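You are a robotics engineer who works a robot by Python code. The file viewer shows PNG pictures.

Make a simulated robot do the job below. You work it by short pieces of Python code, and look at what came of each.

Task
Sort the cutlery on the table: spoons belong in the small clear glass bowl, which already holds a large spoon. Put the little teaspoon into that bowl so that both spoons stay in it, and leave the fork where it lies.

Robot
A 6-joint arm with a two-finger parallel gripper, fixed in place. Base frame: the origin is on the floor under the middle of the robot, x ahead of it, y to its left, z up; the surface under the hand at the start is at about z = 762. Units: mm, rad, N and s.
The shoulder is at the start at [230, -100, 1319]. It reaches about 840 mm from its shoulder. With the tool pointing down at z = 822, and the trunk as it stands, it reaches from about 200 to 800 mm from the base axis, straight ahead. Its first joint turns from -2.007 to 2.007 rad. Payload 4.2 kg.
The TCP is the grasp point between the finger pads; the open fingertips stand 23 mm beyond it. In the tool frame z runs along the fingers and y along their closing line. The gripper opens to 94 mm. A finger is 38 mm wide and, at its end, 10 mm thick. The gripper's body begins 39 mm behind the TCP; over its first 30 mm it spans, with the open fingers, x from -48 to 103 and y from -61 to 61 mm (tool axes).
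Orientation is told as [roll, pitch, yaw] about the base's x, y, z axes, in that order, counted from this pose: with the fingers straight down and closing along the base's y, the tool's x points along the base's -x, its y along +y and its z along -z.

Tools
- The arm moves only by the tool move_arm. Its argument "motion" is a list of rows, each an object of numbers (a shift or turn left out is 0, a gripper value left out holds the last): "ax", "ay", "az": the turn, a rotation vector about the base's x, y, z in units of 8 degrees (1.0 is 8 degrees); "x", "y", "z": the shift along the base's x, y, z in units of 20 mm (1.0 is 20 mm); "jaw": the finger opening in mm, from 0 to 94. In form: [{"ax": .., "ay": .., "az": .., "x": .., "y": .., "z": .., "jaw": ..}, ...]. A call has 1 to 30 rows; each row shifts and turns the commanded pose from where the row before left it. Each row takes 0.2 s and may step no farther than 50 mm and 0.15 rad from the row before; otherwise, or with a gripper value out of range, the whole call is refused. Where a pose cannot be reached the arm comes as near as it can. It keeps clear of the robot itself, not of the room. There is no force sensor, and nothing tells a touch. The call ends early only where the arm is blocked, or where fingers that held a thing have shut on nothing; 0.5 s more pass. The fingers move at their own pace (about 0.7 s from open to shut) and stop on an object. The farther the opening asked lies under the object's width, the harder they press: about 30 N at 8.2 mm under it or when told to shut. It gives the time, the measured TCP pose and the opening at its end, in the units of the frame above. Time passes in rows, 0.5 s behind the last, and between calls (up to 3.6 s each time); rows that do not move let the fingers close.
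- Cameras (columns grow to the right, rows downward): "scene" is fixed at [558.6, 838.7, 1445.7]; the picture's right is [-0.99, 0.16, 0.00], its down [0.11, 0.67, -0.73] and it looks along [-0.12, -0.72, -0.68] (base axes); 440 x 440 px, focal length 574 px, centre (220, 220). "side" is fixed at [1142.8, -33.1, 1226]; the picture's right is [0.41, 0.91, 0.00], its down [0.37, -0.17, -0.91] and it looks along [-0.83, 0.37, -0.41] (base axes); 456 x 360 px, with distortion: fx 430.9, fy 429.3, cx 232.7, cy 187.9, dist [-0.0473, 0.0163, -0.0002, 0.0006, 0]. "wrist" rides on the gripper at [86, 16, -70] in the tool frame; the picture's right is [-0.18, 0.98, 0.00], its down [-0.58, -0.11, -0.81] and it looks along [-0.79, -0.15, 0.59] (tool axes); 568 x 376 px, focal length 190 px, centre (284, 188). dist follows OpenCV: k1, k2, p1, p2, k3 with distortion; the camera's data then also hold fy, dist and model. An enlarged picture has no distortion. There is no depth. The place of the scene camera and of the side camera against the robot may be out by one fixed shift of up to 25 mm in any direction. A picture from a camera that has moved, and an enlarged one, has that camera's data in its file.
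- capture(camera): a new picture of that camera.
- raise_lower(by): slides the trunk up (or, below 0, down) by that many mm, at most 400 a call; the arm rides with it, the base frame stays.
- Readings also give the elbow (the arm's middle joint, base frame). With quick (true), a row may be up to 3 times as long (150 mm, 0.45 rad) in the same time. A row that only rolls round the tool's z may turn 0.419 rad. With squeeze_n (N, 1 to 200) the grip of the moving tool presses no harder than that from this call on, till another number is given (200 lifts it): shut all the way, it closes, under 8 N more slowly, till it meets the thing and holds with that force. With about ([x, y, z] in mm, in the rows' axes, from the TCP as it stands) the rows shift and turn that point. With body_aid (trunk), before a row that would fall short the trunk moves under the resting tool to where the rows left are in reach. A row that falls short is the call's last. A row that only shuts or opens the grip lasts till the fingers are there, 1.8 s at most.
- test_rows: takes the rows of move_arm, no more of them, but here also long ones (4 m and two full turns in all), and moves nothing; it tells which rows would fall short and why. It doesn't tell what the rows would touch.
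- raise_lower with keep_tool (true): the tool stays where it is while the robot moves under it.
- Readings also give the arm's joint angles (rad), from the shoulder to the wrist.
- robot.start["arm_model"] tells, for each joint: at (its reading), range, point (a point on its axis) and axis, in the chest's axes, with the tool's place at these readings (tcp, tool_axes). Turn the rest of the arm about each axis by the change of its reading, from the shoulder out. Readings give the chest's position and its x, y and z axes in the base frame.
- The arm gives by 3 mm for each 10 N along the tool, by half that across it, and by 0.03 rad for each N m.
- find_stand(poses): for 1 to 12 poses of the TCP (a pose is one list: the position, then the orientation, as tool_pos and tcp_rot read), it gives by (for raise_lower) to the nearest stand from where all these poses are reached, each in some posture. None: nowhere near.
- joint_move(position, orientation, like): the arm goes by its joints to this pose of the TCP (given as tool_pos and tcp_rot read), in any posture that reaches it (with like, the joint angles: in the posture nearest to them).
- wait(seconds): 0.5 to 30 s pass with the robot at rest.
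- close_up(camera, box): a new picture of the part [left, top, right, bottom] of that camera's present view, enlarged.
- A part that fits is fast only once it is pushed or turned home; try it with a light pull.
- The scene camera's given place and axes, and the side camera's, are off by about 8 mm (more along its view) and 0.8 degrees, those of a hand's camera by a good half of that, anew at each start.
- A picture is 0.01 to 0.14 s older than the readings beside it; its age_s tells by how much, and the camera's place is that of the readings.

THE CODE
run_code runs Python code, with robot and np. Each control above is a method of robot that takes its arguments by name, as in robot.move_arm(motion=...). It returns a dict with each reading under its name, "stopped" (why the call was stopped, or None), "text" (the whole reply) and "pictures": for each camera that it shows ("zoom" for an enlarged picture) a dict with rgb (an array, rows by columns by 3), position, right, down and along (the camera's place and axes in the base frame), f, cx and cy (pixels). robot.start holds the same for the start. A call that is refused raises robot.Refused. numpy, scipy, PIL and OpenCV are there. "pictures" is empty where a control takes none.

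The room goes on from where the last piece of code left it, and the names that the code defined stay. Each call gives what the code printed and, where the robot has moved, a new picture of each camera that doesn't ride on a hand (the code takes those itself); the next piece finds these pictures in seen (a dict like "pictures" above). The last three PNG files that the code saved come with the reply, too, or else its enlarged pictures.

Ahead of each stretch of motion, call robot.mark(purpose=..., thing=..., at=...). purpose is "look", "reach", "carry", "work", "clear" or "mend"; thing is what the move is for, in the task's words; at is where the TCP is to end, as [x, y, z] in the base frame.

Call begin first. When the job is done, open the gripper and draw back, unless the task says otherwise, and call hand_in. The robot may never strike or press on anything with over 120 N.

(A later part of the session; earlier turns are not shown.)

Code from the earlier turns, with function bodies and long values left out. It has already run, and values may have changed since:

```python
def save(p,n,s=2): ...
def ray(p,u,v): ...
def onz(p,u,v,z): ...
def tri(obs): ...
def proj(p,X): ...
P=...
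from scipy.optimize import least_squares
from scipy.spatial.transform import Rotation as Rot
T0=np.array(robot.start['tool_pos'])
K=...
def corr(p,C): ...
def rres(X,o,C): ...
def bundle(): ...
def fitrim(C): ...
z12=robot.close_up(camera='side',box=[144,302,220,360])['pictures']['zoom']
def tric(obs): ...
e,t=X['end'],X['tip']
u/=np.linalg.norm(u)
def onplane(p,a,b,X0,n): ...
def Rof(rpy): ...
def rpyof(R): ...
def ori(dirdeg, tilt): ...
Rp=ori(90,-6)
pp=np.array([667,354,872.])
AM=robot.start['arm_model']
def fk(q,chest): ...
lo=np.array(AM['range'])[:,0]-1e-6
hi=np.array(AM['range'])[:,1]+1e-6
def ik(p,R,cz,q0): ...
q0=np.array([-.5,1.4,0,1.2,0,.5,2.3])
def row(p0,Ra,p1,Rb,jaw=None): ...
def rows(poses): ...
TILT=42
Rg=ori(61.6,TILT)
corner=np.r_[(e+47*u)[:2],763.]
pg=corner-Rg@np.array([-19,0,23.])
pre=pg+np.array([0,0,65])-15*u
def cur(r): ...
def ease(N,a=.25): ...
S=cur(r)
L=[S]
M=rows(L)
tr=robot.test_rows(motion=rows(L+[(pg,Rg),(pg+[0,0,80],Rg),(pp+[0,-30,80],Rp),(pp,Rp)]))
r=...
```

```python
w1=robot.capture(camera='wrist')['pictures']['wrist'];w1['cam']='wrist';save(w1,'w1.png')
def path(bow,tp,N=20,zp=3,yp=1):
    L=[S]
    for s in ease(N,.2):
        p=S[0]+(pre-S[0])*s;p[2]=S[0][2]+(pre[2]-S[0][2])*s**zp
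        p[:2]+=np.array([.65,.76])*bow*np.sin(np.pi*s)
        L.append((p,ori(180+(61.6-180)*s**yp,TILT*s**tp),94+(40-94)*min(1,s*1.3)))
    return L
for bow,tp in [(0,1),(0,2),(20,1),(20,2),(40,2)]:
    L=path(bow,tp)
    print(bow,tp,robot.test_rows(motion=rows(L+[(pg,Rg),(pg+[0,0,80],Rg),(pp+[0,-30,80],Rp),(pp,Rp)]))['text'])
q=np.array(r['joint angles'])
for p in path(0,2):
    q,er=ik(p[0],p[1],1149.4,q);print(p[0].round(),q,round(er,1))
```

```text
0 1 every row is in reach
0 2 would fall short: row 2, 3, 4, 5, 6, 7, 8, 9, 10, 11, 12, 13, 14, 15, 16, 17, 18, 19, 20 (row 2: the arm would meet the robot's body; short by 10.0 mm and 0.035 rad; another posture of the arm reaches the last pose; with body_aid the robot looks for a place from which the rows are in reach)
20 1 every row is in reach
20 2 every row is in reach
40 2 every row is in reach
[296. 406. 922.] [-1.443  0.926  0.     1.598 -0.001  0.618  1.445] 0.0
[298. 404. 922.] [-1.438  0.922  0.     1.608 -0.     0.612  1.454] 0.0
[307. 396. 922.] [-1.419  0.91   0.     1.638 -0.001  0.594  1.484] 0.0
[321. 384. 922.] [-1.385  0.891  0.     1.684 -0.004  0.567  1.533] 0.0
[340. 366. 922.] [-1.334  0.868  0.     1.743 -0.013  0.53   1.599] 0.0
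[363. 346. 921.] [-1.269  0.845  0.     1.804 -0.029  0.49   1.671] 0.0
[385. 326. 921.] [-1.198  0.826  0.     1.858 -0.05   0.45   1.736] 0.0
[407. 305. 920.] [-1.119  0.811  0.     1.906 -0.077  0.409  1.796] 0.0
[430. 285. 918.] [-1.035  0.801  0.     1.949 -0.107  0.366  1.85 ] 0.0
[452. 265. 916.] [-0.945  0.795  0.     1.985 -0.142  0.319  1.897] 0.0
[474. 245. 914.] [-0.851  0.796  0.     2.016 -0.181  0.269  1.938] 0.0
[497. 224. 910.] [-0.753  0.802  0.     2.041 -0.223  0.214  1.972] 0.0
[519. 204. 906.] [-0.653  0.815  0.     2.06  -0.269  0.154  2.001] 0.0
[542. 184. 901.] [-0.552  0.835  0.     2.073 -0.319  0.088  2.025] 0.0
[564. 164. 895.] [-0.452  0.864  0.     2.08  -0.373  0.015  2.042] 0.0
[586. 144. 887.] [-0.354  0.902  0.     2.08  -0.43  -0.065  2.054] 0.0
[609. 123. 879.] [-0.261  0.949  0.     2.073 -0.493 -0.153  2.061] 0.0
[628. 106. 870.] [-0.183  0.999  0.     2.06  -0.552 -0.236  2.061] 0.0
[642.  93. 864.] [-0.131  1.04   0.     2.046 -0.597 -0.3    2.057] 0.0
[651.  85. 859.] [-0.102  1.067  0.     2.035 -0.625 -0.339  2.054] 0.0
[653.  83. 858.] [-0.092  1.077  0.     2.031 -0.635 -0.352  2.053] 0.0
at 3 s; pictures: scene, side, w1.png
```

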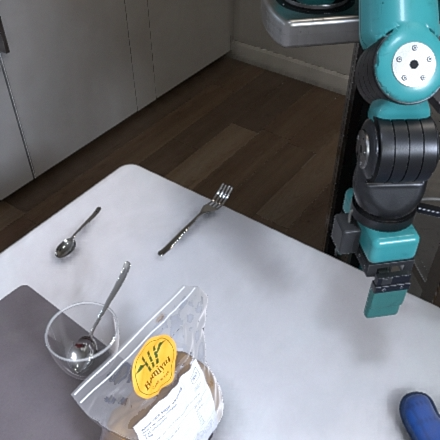

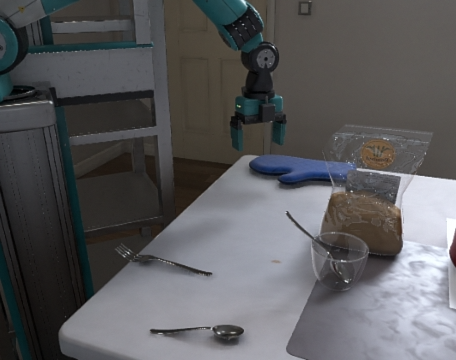

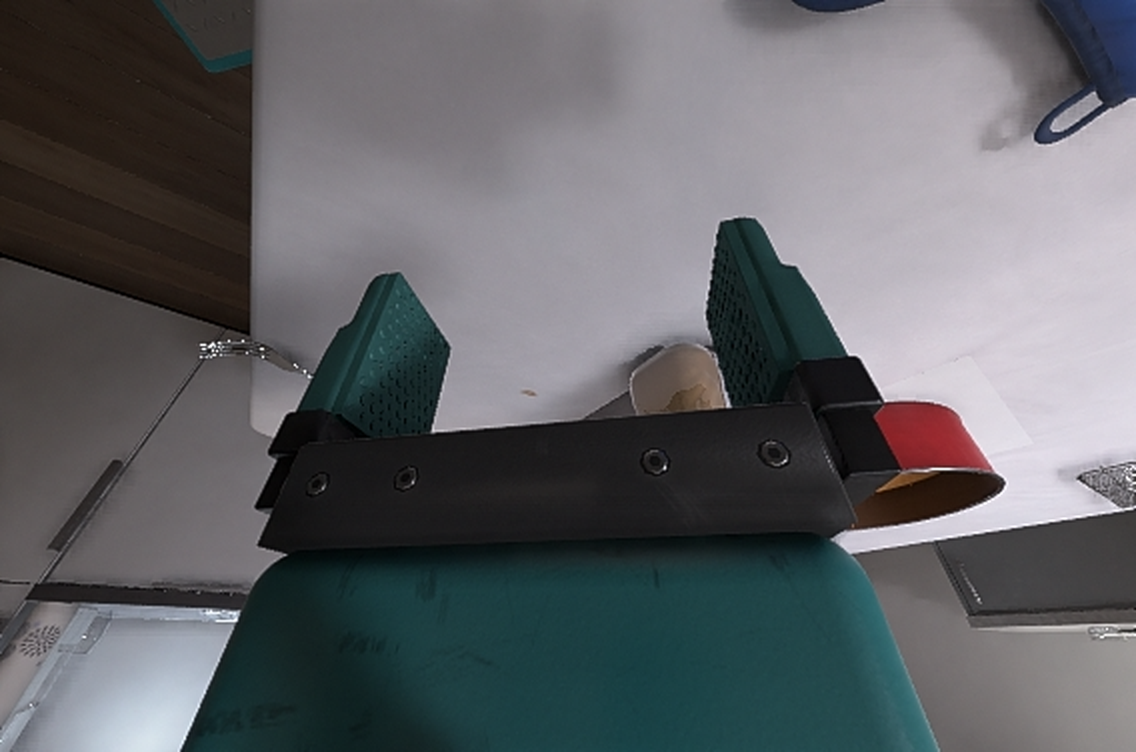

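```python
def cu(cam,box,n=None):
    p=robot.close_up(camera=cam,box=box)['pictures']['zoom'];p['cam']=cam
    if n: save(p,n)
    return p
S1=S
a1=cu('scene',[345,245,425,325],'a.png')
a2=cu('side',[215,90,305,160],'b.png')
a3=cu('wrist',[90,90,390,230],'c.png')
```

```text
at 3 s; pictures: a.png, b.png, c.png
```

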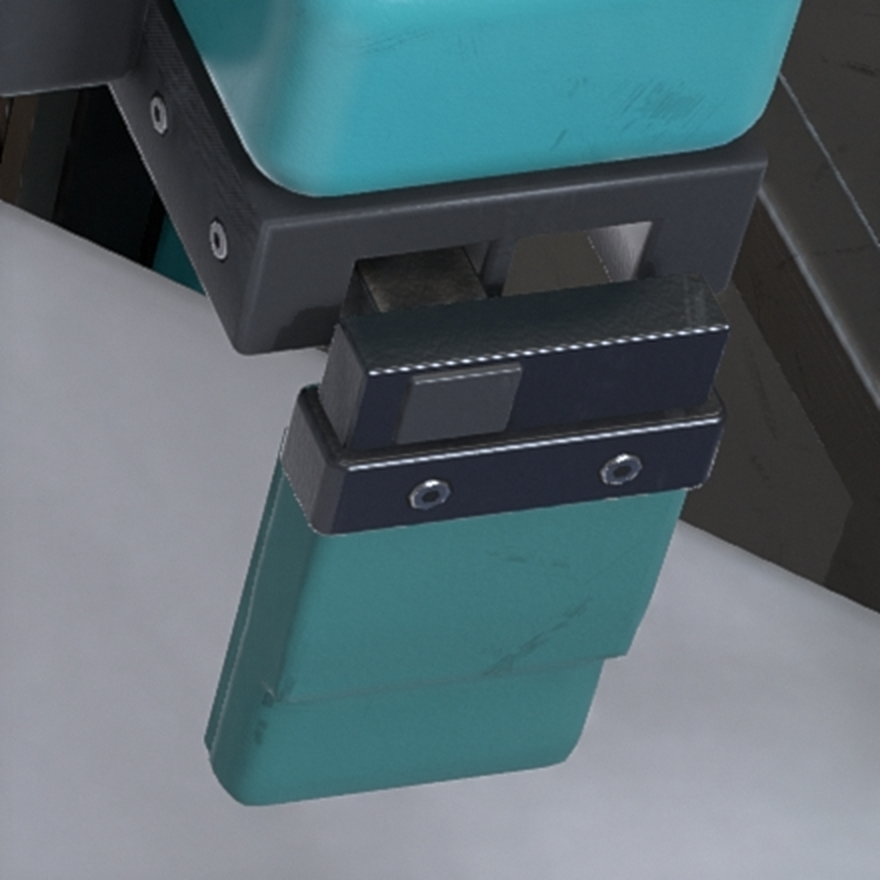

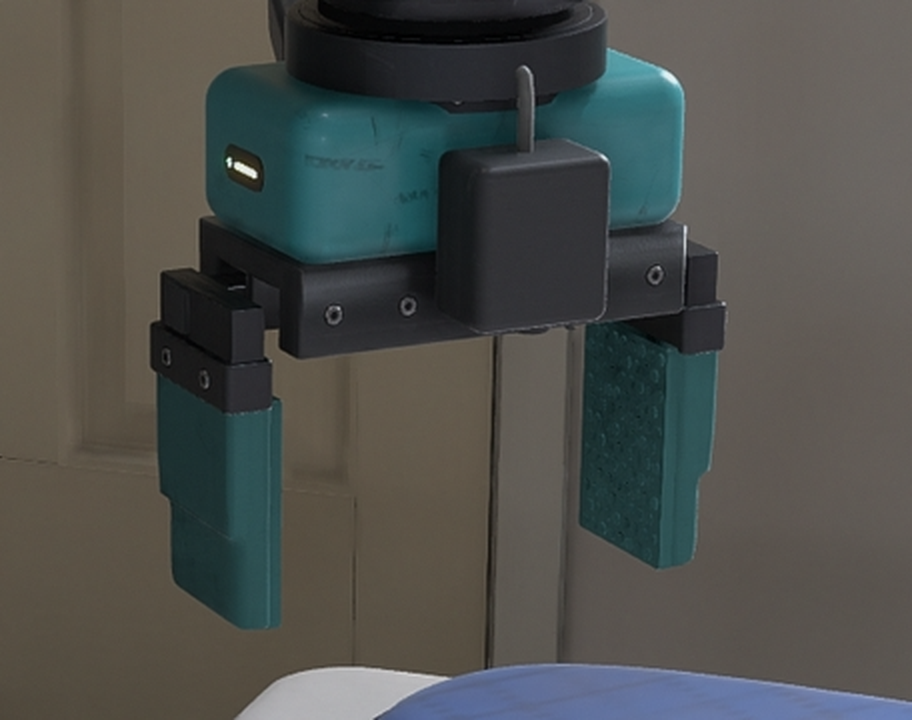

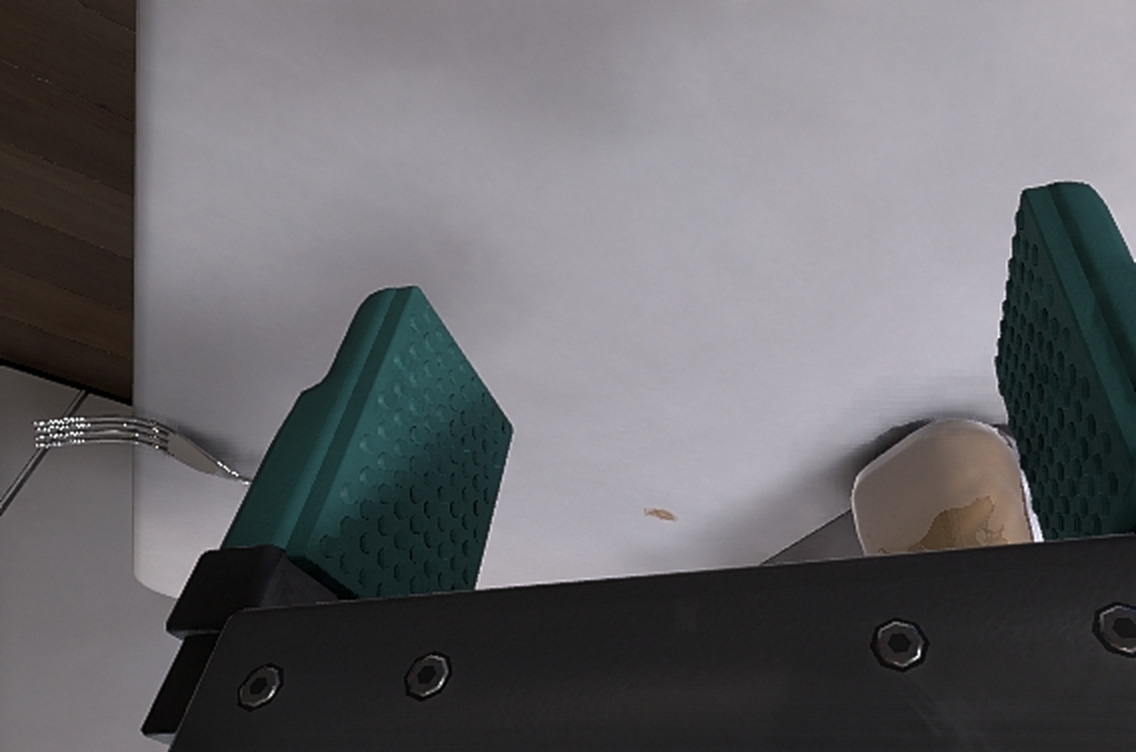

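```python
T1=S1[0]
K+=[(T1+[19,-47,-23],(a2,140,314),1.5),(T1+[19,47,-23],(a2,329,284),1.5),(T1+[-19,47,-23],(a2,290,262),1.5),(T1+[19,47,-23],(a1,101.5,371),1.5),
(T1+[-19,47,-23],(a3,511.5,94),1.5),(T1+[19,47,-23],(a3,498,183),1.5)]
P['stain'].append((a3,330,257));P['tine1'].append((a3,17,223));P['tine4'].append((a3,17,212))
L=path(20,1.5)
tr=robot.test_rows(motion=rows(L));print(tr['text'])
if 'every row' in tr['text']:
    r=robot.move_arm(motion=rows(L));print(r['text']);print(pre,rpyof(Rg))
    w2=robot.capture(camera='wrist')['pictures']['wrist'];w2['cam']='wrist';save(w2,'w1.png')
```

```text
every row is in reach
time: 7.0
tool_pos: [653.7, 83.3, 857.7]
tcp_rot: [0.006, 0.731, -2.058]
gripper_width: 40.9
joint angles: [-0.091, 1.075, 0.0, 2.026, -0.634, -0.346, 2.049]
elbow: [557.9, -68.6, 1284.6]
joints allow a turn about the tool's z of: [0.873, -5.061]
trunk travel left (down, up): [-744.0, 246.0]
chest position: [230.7, 0.1, 1149.3]
chest axes: [[1.0, 0.0, -0.0001], [0.0, 1.0, 0.0], [0.0001, 0.0, 1.0]]
[653.445  82.928 857.806] [ 0.     0.733 -2.066]
at 7 s; pictures: scene, side, w1.png
```

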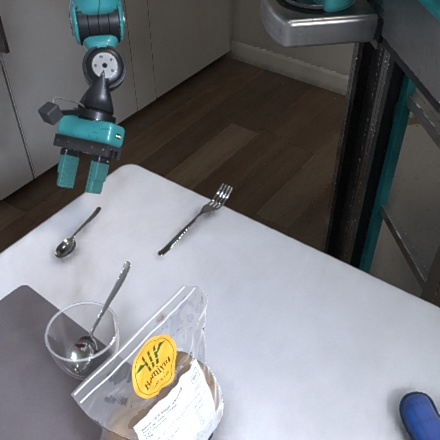

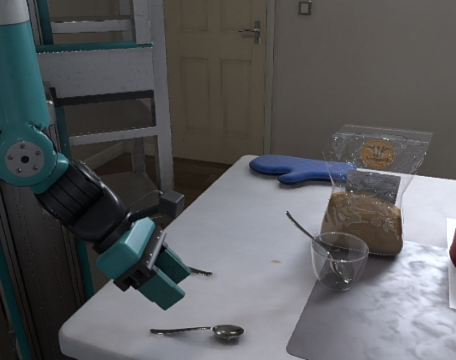

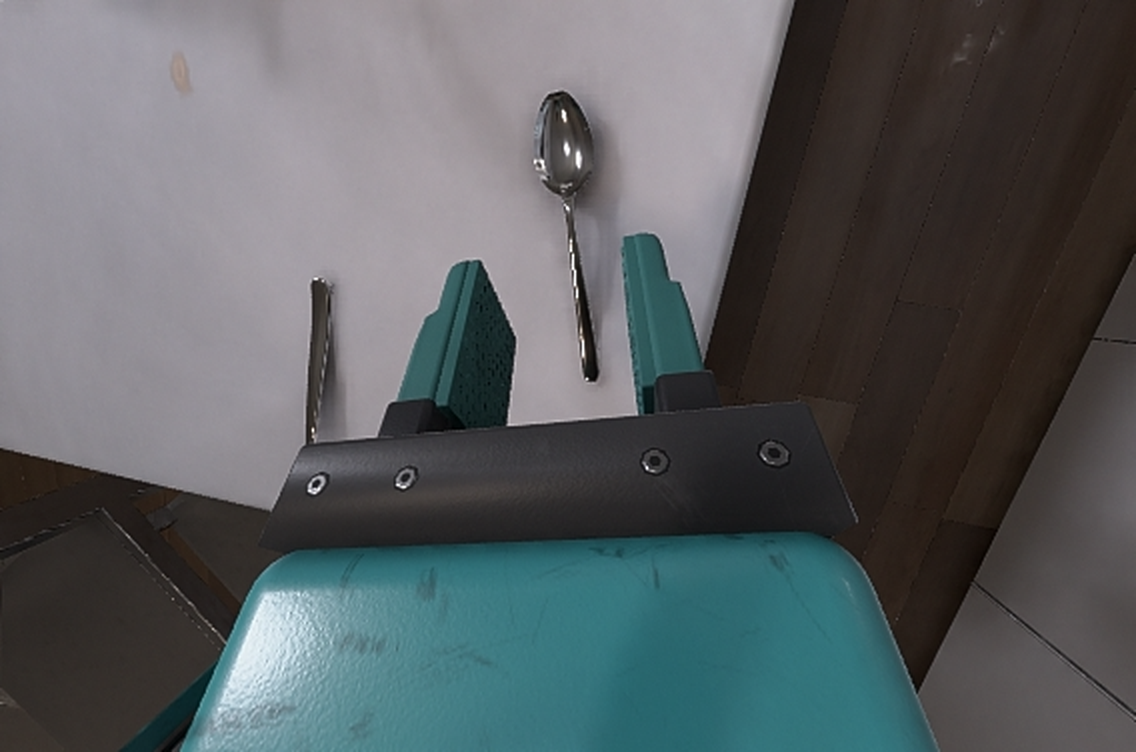

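```python
S2=cur(r)
b1=cu('scene',[45,135,125,215],'a.png')
b2=cu('side',[120,240,250,345],'b.png')
b3=cu('wrist',[70,15,350,205],'c.png')
```

```text
at 7 s; pictures: a.png, b.png, c.png
```

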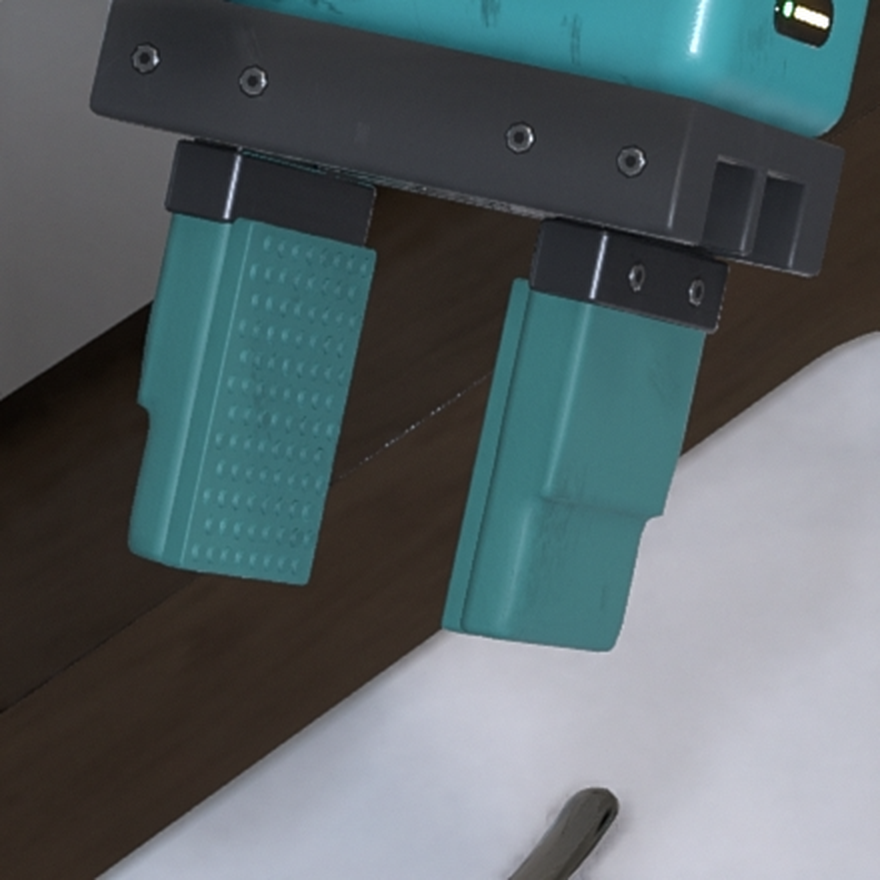

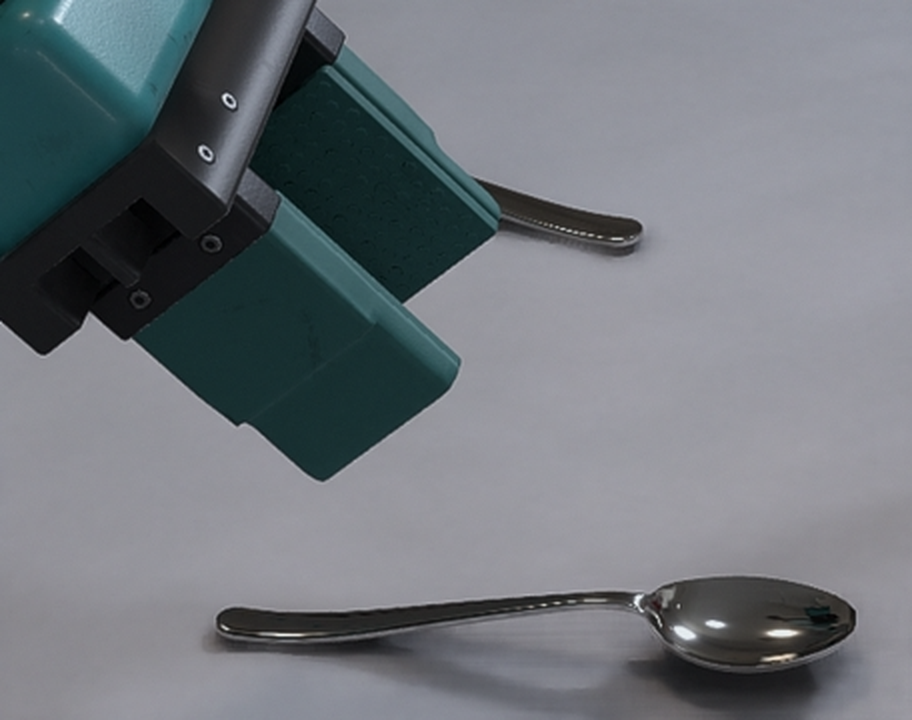

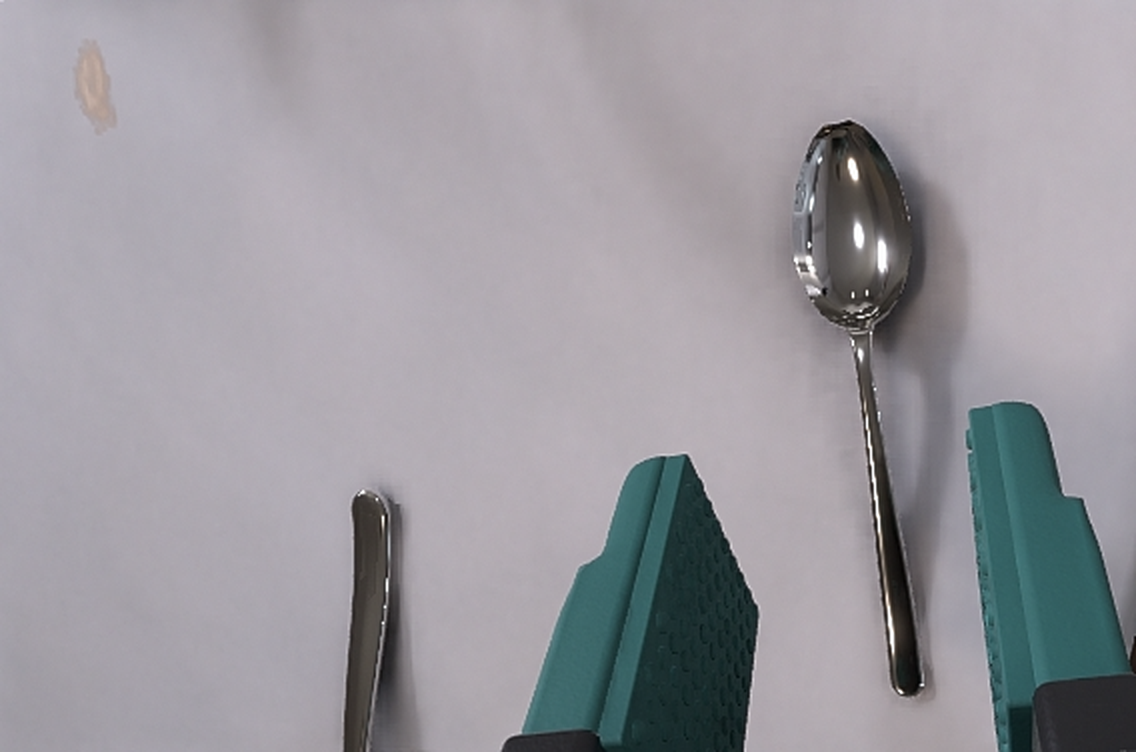

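```python
def tp(S,v): return S[0]+S[1]@np.array(v,float)
h=20.3
K+=[(tp(S2,[19,h,23]),(b1,90.5,285),.8),(tp(S2,[-19,h,23]),(b1,153.5,292.5),.8),(tp(S2,[19,-h,23]),(b1,221,314.5),.8),
(tp(S2,[19,-h,23]),(b2,250,114.5),.8),(tp(S2,[19,h,23]),(b2,231.5,180.5),.8),
(tp(S2,[19,-h,23]),(b3,343,226.5),.6),(tp(S2,[-19,-h,23]),(b3,379.5,305),.6),(tp(S2,[19,h,23]),(b3,484.5,204),.6)]
P['tip'].append((b3,420,60));P['neck'].append((b3,430.5,168));P['end'].append((b3,454.5,348.5));P['forkend'].append((b3,184,244.5));P['stain'].append((b3,47.5,43))
ZK={'stain':(762,4)}
C,X=bundle();RIM=fitrim(C)
e,t=X['end'],X['tip'];u=(t-e)*[1,1,0];u/=np.linalg.norm(u);n=np.array([-u[1],u[0],0])
print(np.degrees(np.arctan2(u[1],u[0])))
for a,b0,b1_ in [(100,335,393),(200,344,399),(300,342,392),(400,334,375),(500,324,360),(600,316,346),(700,308,334),(780,307,335)]:
    Q=onplane(corr(z12,C),a/2,(b0+b1_)/4,e,n);print(round((Q-e)@u,1),round(Q[2],1))
```

```text
[[11.785 10.34   6.603  0.006 -0.005 -0.003]
 [-0.246 11.303  8.612  0.006 -0.004  0.006]
 [ 2.033  2.414  0.375 -0.008 -0.004 -0.01 ]] 26.904855543430752
tip [704.3 176.5 772.7] [0.6 0.6 0.7] [0.6, 0.6, 0.6, 0.2]
neck [681.6 136.  773.8] [0.5 0.5 0.8] [0.3, 0.2, 0.8, 0.4]
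end [637.8  53.6 763.2] [0.6 0.6 1. ] [0.4, 0.1, 0.4]
bigend [585.8 310.8 883.7] [0.8 0.7 0.7] [0.2, 0.6, 0.8]
stain [552.1 314.5 762.3] [0.6 0.5 0.6] [0.4, 0.4, 0.2, 0.3, 0.1]
forkend [543.8 190.4 764.7] [0.6 0.5 0.7] [0.8, 0.4, 0.4, 0.7]
tine1 [414.8  45.3 783.2] [0.6 0.8 0.9] [0.6, 0.3, 1.1, 0.9]
tine4 [401.4  59.3 782.9] [0.6 0.8 0.9] [0.3, 0.3, 0.5, 0.3]
bagA [523.7 465.9 998.9] [1.3 1.3 1.1] [0.2, 0.2]
bagB [628.4 569.8 998.5] [1.5 1.6 1.4] [0.1, 0.1]
matc [753.2 219.1 762.7] [2.5 2.5 3.1] [0.1, 0.1]
[array([ 1.4, -0.8]), array([ 0. , -1.1]), array([-0.2, -1.4]), array([1.2, 0.7]), array([1.7, 2.1]), array([1.1, 0.4]), array([-0.4,  1. ]), array([-1. ,  0.7]), array([1.2, 1.1]), array([ 0. , -0.6]), array([-0.2,  0.5]), array([ 0.7, -0.4]), array([1. , 0.1]), array([-1.1, -0.3]), array([-0.3,  1.1]), array([ 0.5, -1.3]), array([ 0.6, -0.9]), array([0.5, 0.3]), array([-1.4, -0.3])]
rim [652.08  376.158 835.369  47.399] 0.8249826564071953
61.580417376601076
4.0 763.0
16.5 762.6
29.2 764.1
41.8 766.9
54.4 769.6
66.9 772.1
79.3 774.4
89.1 775.0
at 7 s; pictures: none, as the robot has not moved
```

```python
corner=np.r_[(e+48*u)[:2],763.]
Rg=ori(61.6,TILT)
pg=corner-Rg@np.array([-19,0,23.])
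robot.mark(purpose='reach',thing='little teaspoon',at=[float(v) for v in pg])
def lin(A,B,N,j0=None,j1=None,a=.35):
    rv=Rot.from_matrix(B[1]@A[1].T).as_rotvec();L=[A[:2]]
    for s in ease(N,a):
        L.append((A[0]+(B[0]-A[0])*s,Rot.from_rotvec(rv*s).as_matrix()@A[1],None if j0 is None else j0+(j1-j0)*s))
    return L
r=robot.move_arm(motion=rows(lin(S2,(pg,Rg),7,40,28)));print(r['text']);print(pg,rpyof(Rg))
S3=cur(r);print(tp(S3,[-19,14,23]),tp(S3,[-19,-14,23]))
c1=cu('scene',[35,180,125,270],'a.png')
c2=cu('side',[130,275,250,360],'b.png')
c3=cu('wrist',[160,40,420,215],'c.png')
```

```text
time: 8.8
tool_pos: [659.2, 95.2, 792.5]
tcp_rot: [-0.011, 0.737, -2.074]
gripper_width: 28.5
joint angles: [-0.117, 1.267, 0.0, 1.871, -0.641, -0.389, 2.056]
elbow: [570.1, -59.6, 1219.7]
joints allow a turn about the tool's z of: [0.873, -5.061]
trunk travel left (down, up): [-744.0, 246.0]
chest position: [230.7, 0.1, 1149.3]
chest axes: [[1.0, 0.0, -0.0001], [0.0, 1.0, 0.0], [0.0001, 0.0, 1.0]]
[659.994  94.708 792.806] [ 0.     0.733 -2.066]
[671.961  89.877 762.586] [647.334 103.198 762.815]
at 9 s; pictures: scene, side, a.png, b.png, c.png
```

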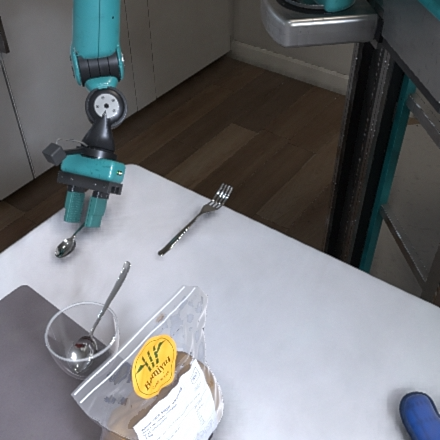

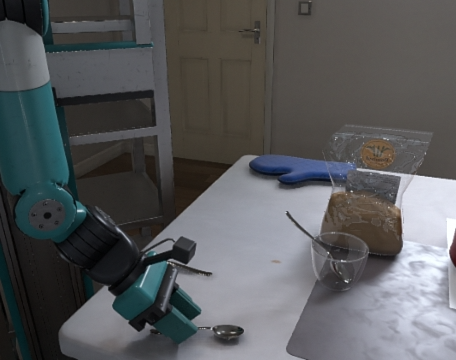

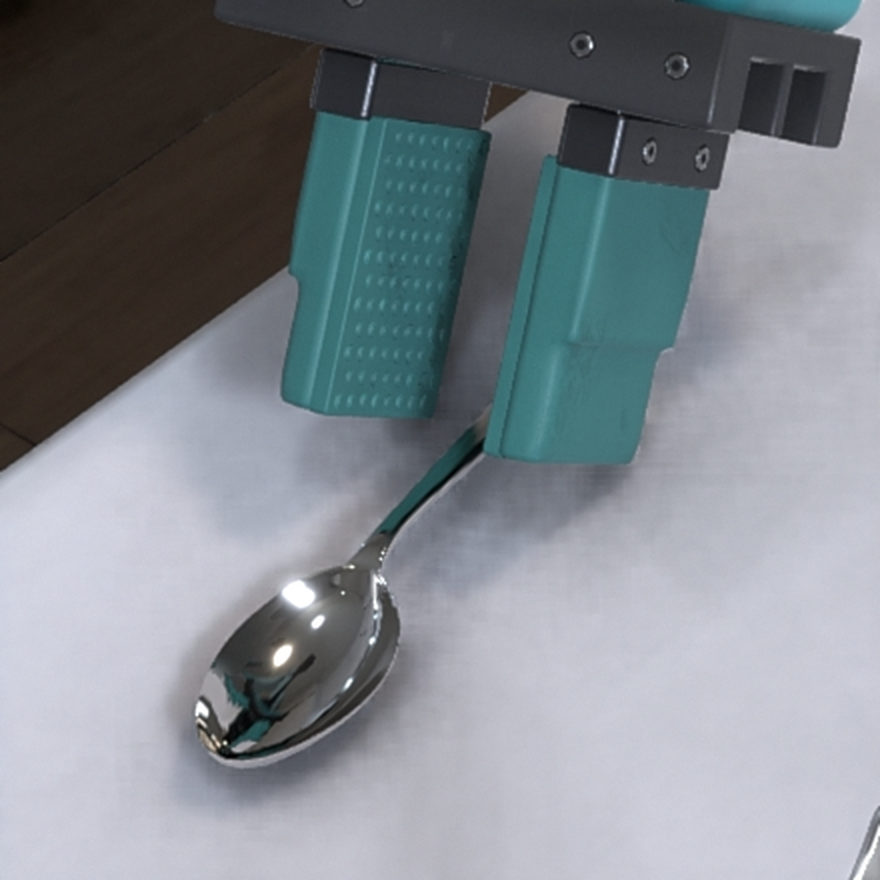

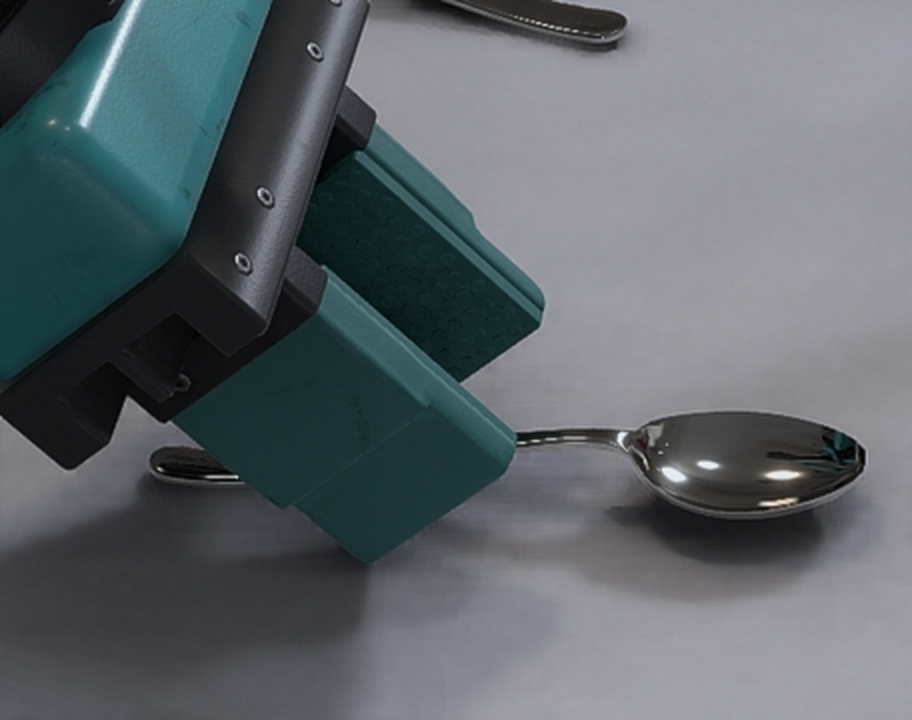

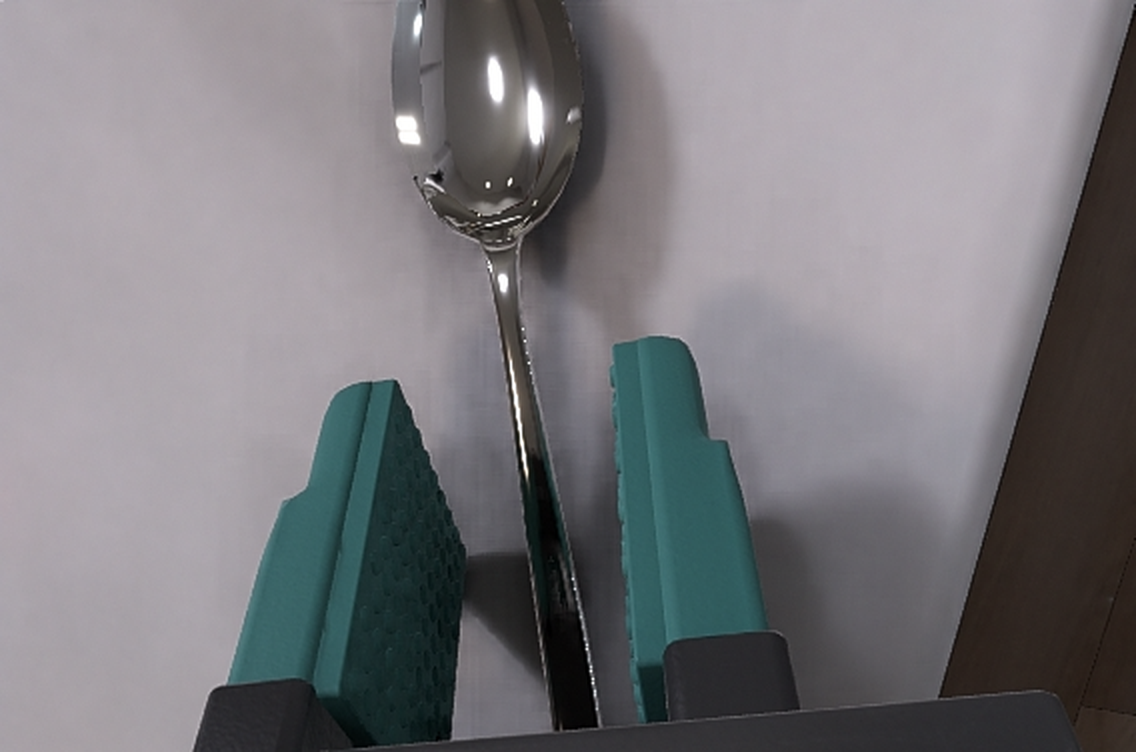

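```python
r=robot.move_arm(motion=[{'jaw':0}],squeeze_n=28);print(r['text'])
S4=cur(r)
c1=cu('scene',[35,180,125,270],'a.png')
c2=cu('side',[130,275,250,360],'b.png')
c4=cu('wrist',[120,0,450,218],'c.png')
```

```text
time: 9.6
tool_pos: [659.2, 95.1, 792.4]
tcp_rot: [-0.011, 0.737, -2.074]
gripper_width: 6.1
joint angles: [-0.117, 1.267, 0.0, 1.871, -0.641, -0.389, 2.056]
elbow: [570.1, -59.6, 1219.7]
joints allow a turn about the tool's z of: [0.873, -5.061]
trunk travel left (down, up): [-744.0, 246.0]
chest position: [230.7, 0.1, 1149.3]
chest axes: [[1.0, 0.0, -0.0001], [0.0, 1.0, 0.0], [0.0001, 0.0, 1.0]]
at 10 s; pictures: scene, side, a.png, b.png, c.png
```

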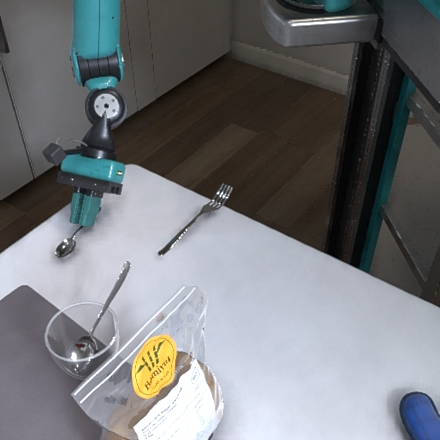

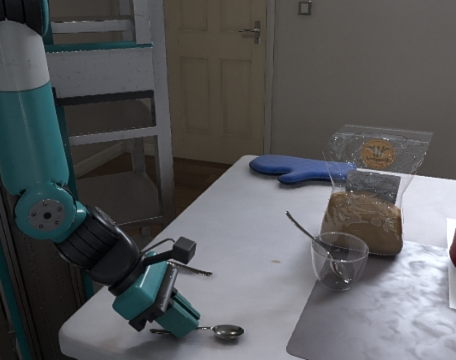

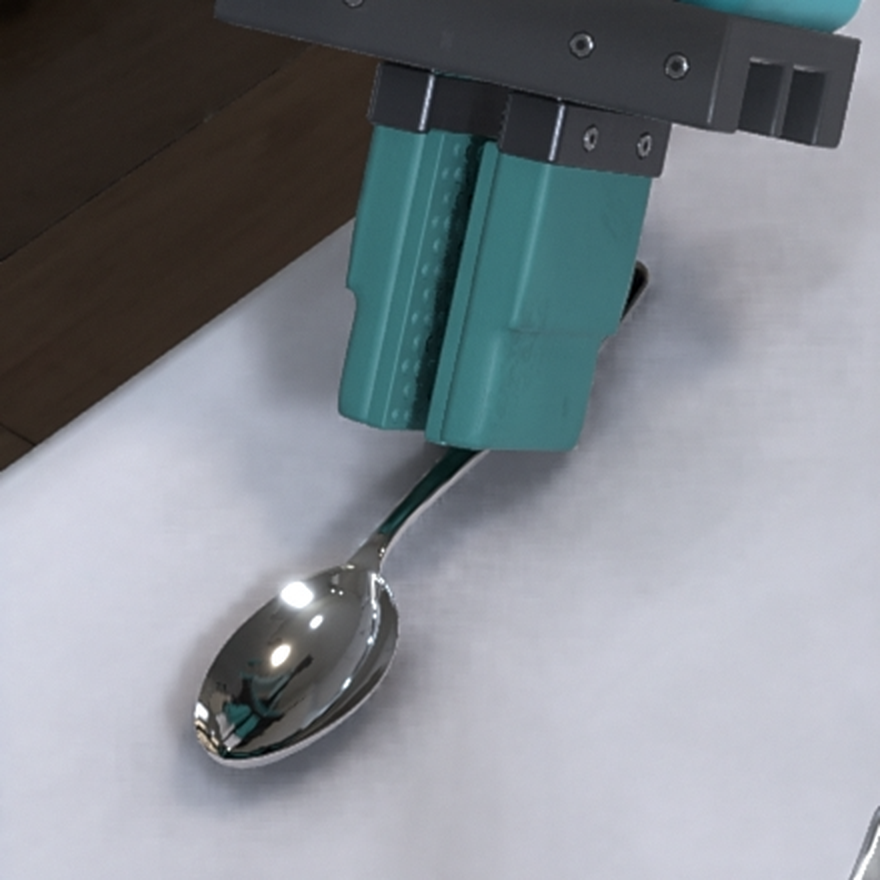

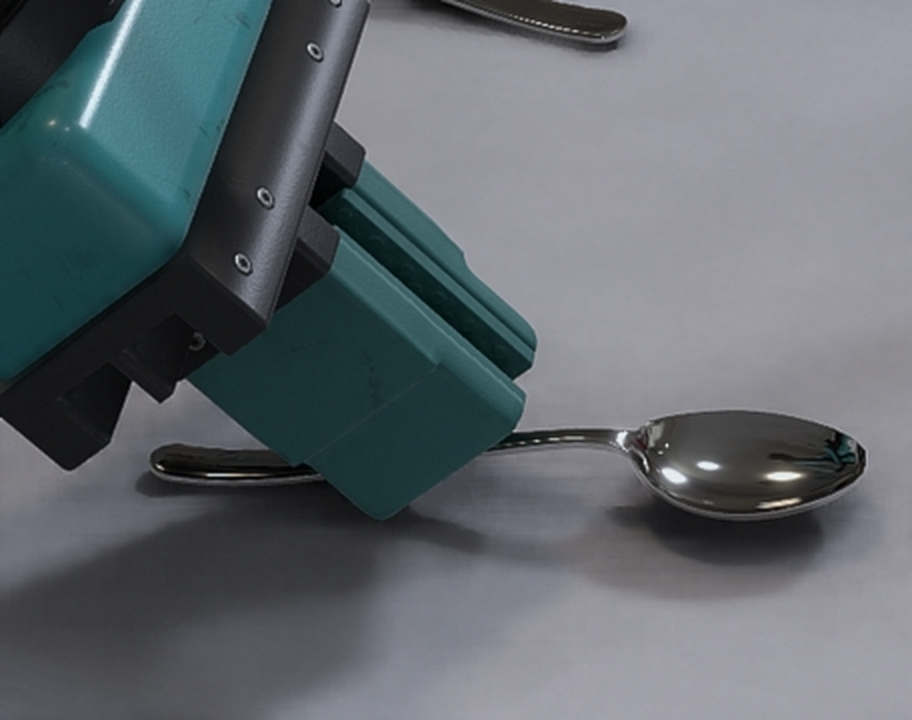

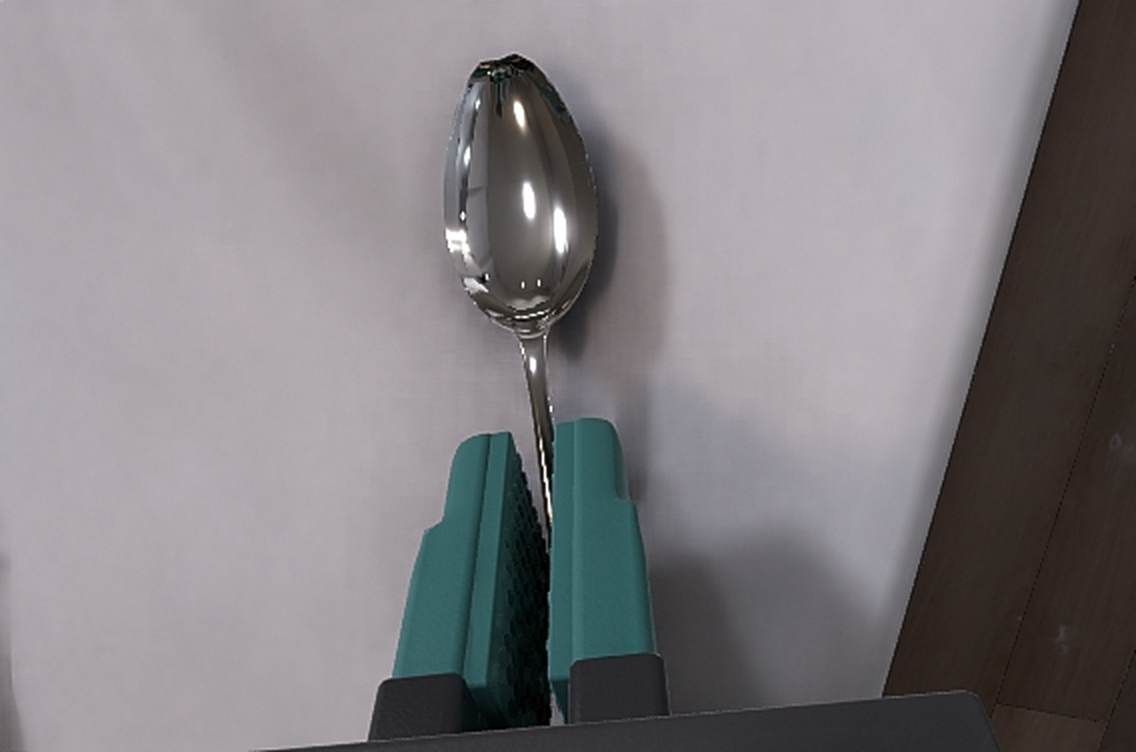

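```python
tipT=S4[1].T@(X['tip']-S4[0]);endT=S4[1].T@(X['end']-S4[0]);neckT=S4[1].T@(X['neck']-S4[0]);print(tipT,neckT,endT)
B=np.r_[RIM[:2],0]
Rp=ori(80,-6)
pre2=B+[10,2,858]-Rp@tipT
pp=B+[13,17,786]-Rp@tipT
print(pre2,pp)
cp=[S4[0],S4[0]+[0,0,110],pre2+[0,-120,15],pre2]
L=[S4]
rv=Rot.from_matrix(Rp@S4[1].T).as_rotvec()
for s in ease(17,.3):
    p=(1-s)**3*cp[0]+3*s*(1-s)**2*cp[1]+3*s*s*(1-s)*cp[2]+s**3*cp[3]
    L.append((p,Rot.from_rotvec(rv*s**1.5).as_matrix()@S4[1]))
print(np.array([tp(a,tipT) for a in L]).round())
tr=robot.test_rows(motion=rows(L+[(pp,Rp)]));print(tr['text'])
if 'every row' in tr['text']:
    robot.mark(purpose='carry',thing='little teaspoon',at=[float(v) for v in pp])
    r=robot.move_arm(motion=rows(L));print(r['text'])
    S5=cur(r)
    d1=cu('scene',[10,220,170,385],'a.png')
    d2=cu('side',[250,165,410,300],'b.png')
    d3=cu('wrist',[120,0,450,218],'c.png')
```

```text
[55.62   1.064 77.131] [22.049  0.349 45.073] [-54.186   1.112  -9.782]
[652.827 331.808 940.522] [655.827 346.808 868.522]
[[704. 176. 773.]
 [704. 177. 775.]
 [704. 177. 783.]
 [704. 178. 795.]
 [702. 182. 809.]
 [701. 190. 826.]
 [698. 202. 842.]
 [695. 217. 854.]
 [691. 235. 864.]
 [687. 255. 870.]
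 [683. 276. 874.]
 [678. 299. 875.]
 [674. 322. 873.]
 [669. 342. 869.]
 [666. 358. 865.]
 [664. 369. 861.]
 [663. 376. 859.]
 [662. 378. 858.]]
every row is in reach
time: 13.4
tool_pos: [653.4, 331.6, 941.0]
tcp_rot: [0.008, -0.104, -1.746]
gripper_width: 6.1
joint angles: [-0.831, 1.173, 0.0, 0.956, 0.134, 1.091, 2.461]
elbow: [455.9, 150.8, 1251.7]
joints allow a turn about the tool's z of: [0.524, -5.411]
trunk travel left (down, up): [-744.0, 246.0]
chest position: [230.6, 0.1, 1149.4]
chest axes: [[1.0, 0.0, 0.0], [0.0, 1.0, 0.0], [0.0, 0.0, 1.0]]
at 13 s; pictures: scene, side, a.png, b.png, c.png
```

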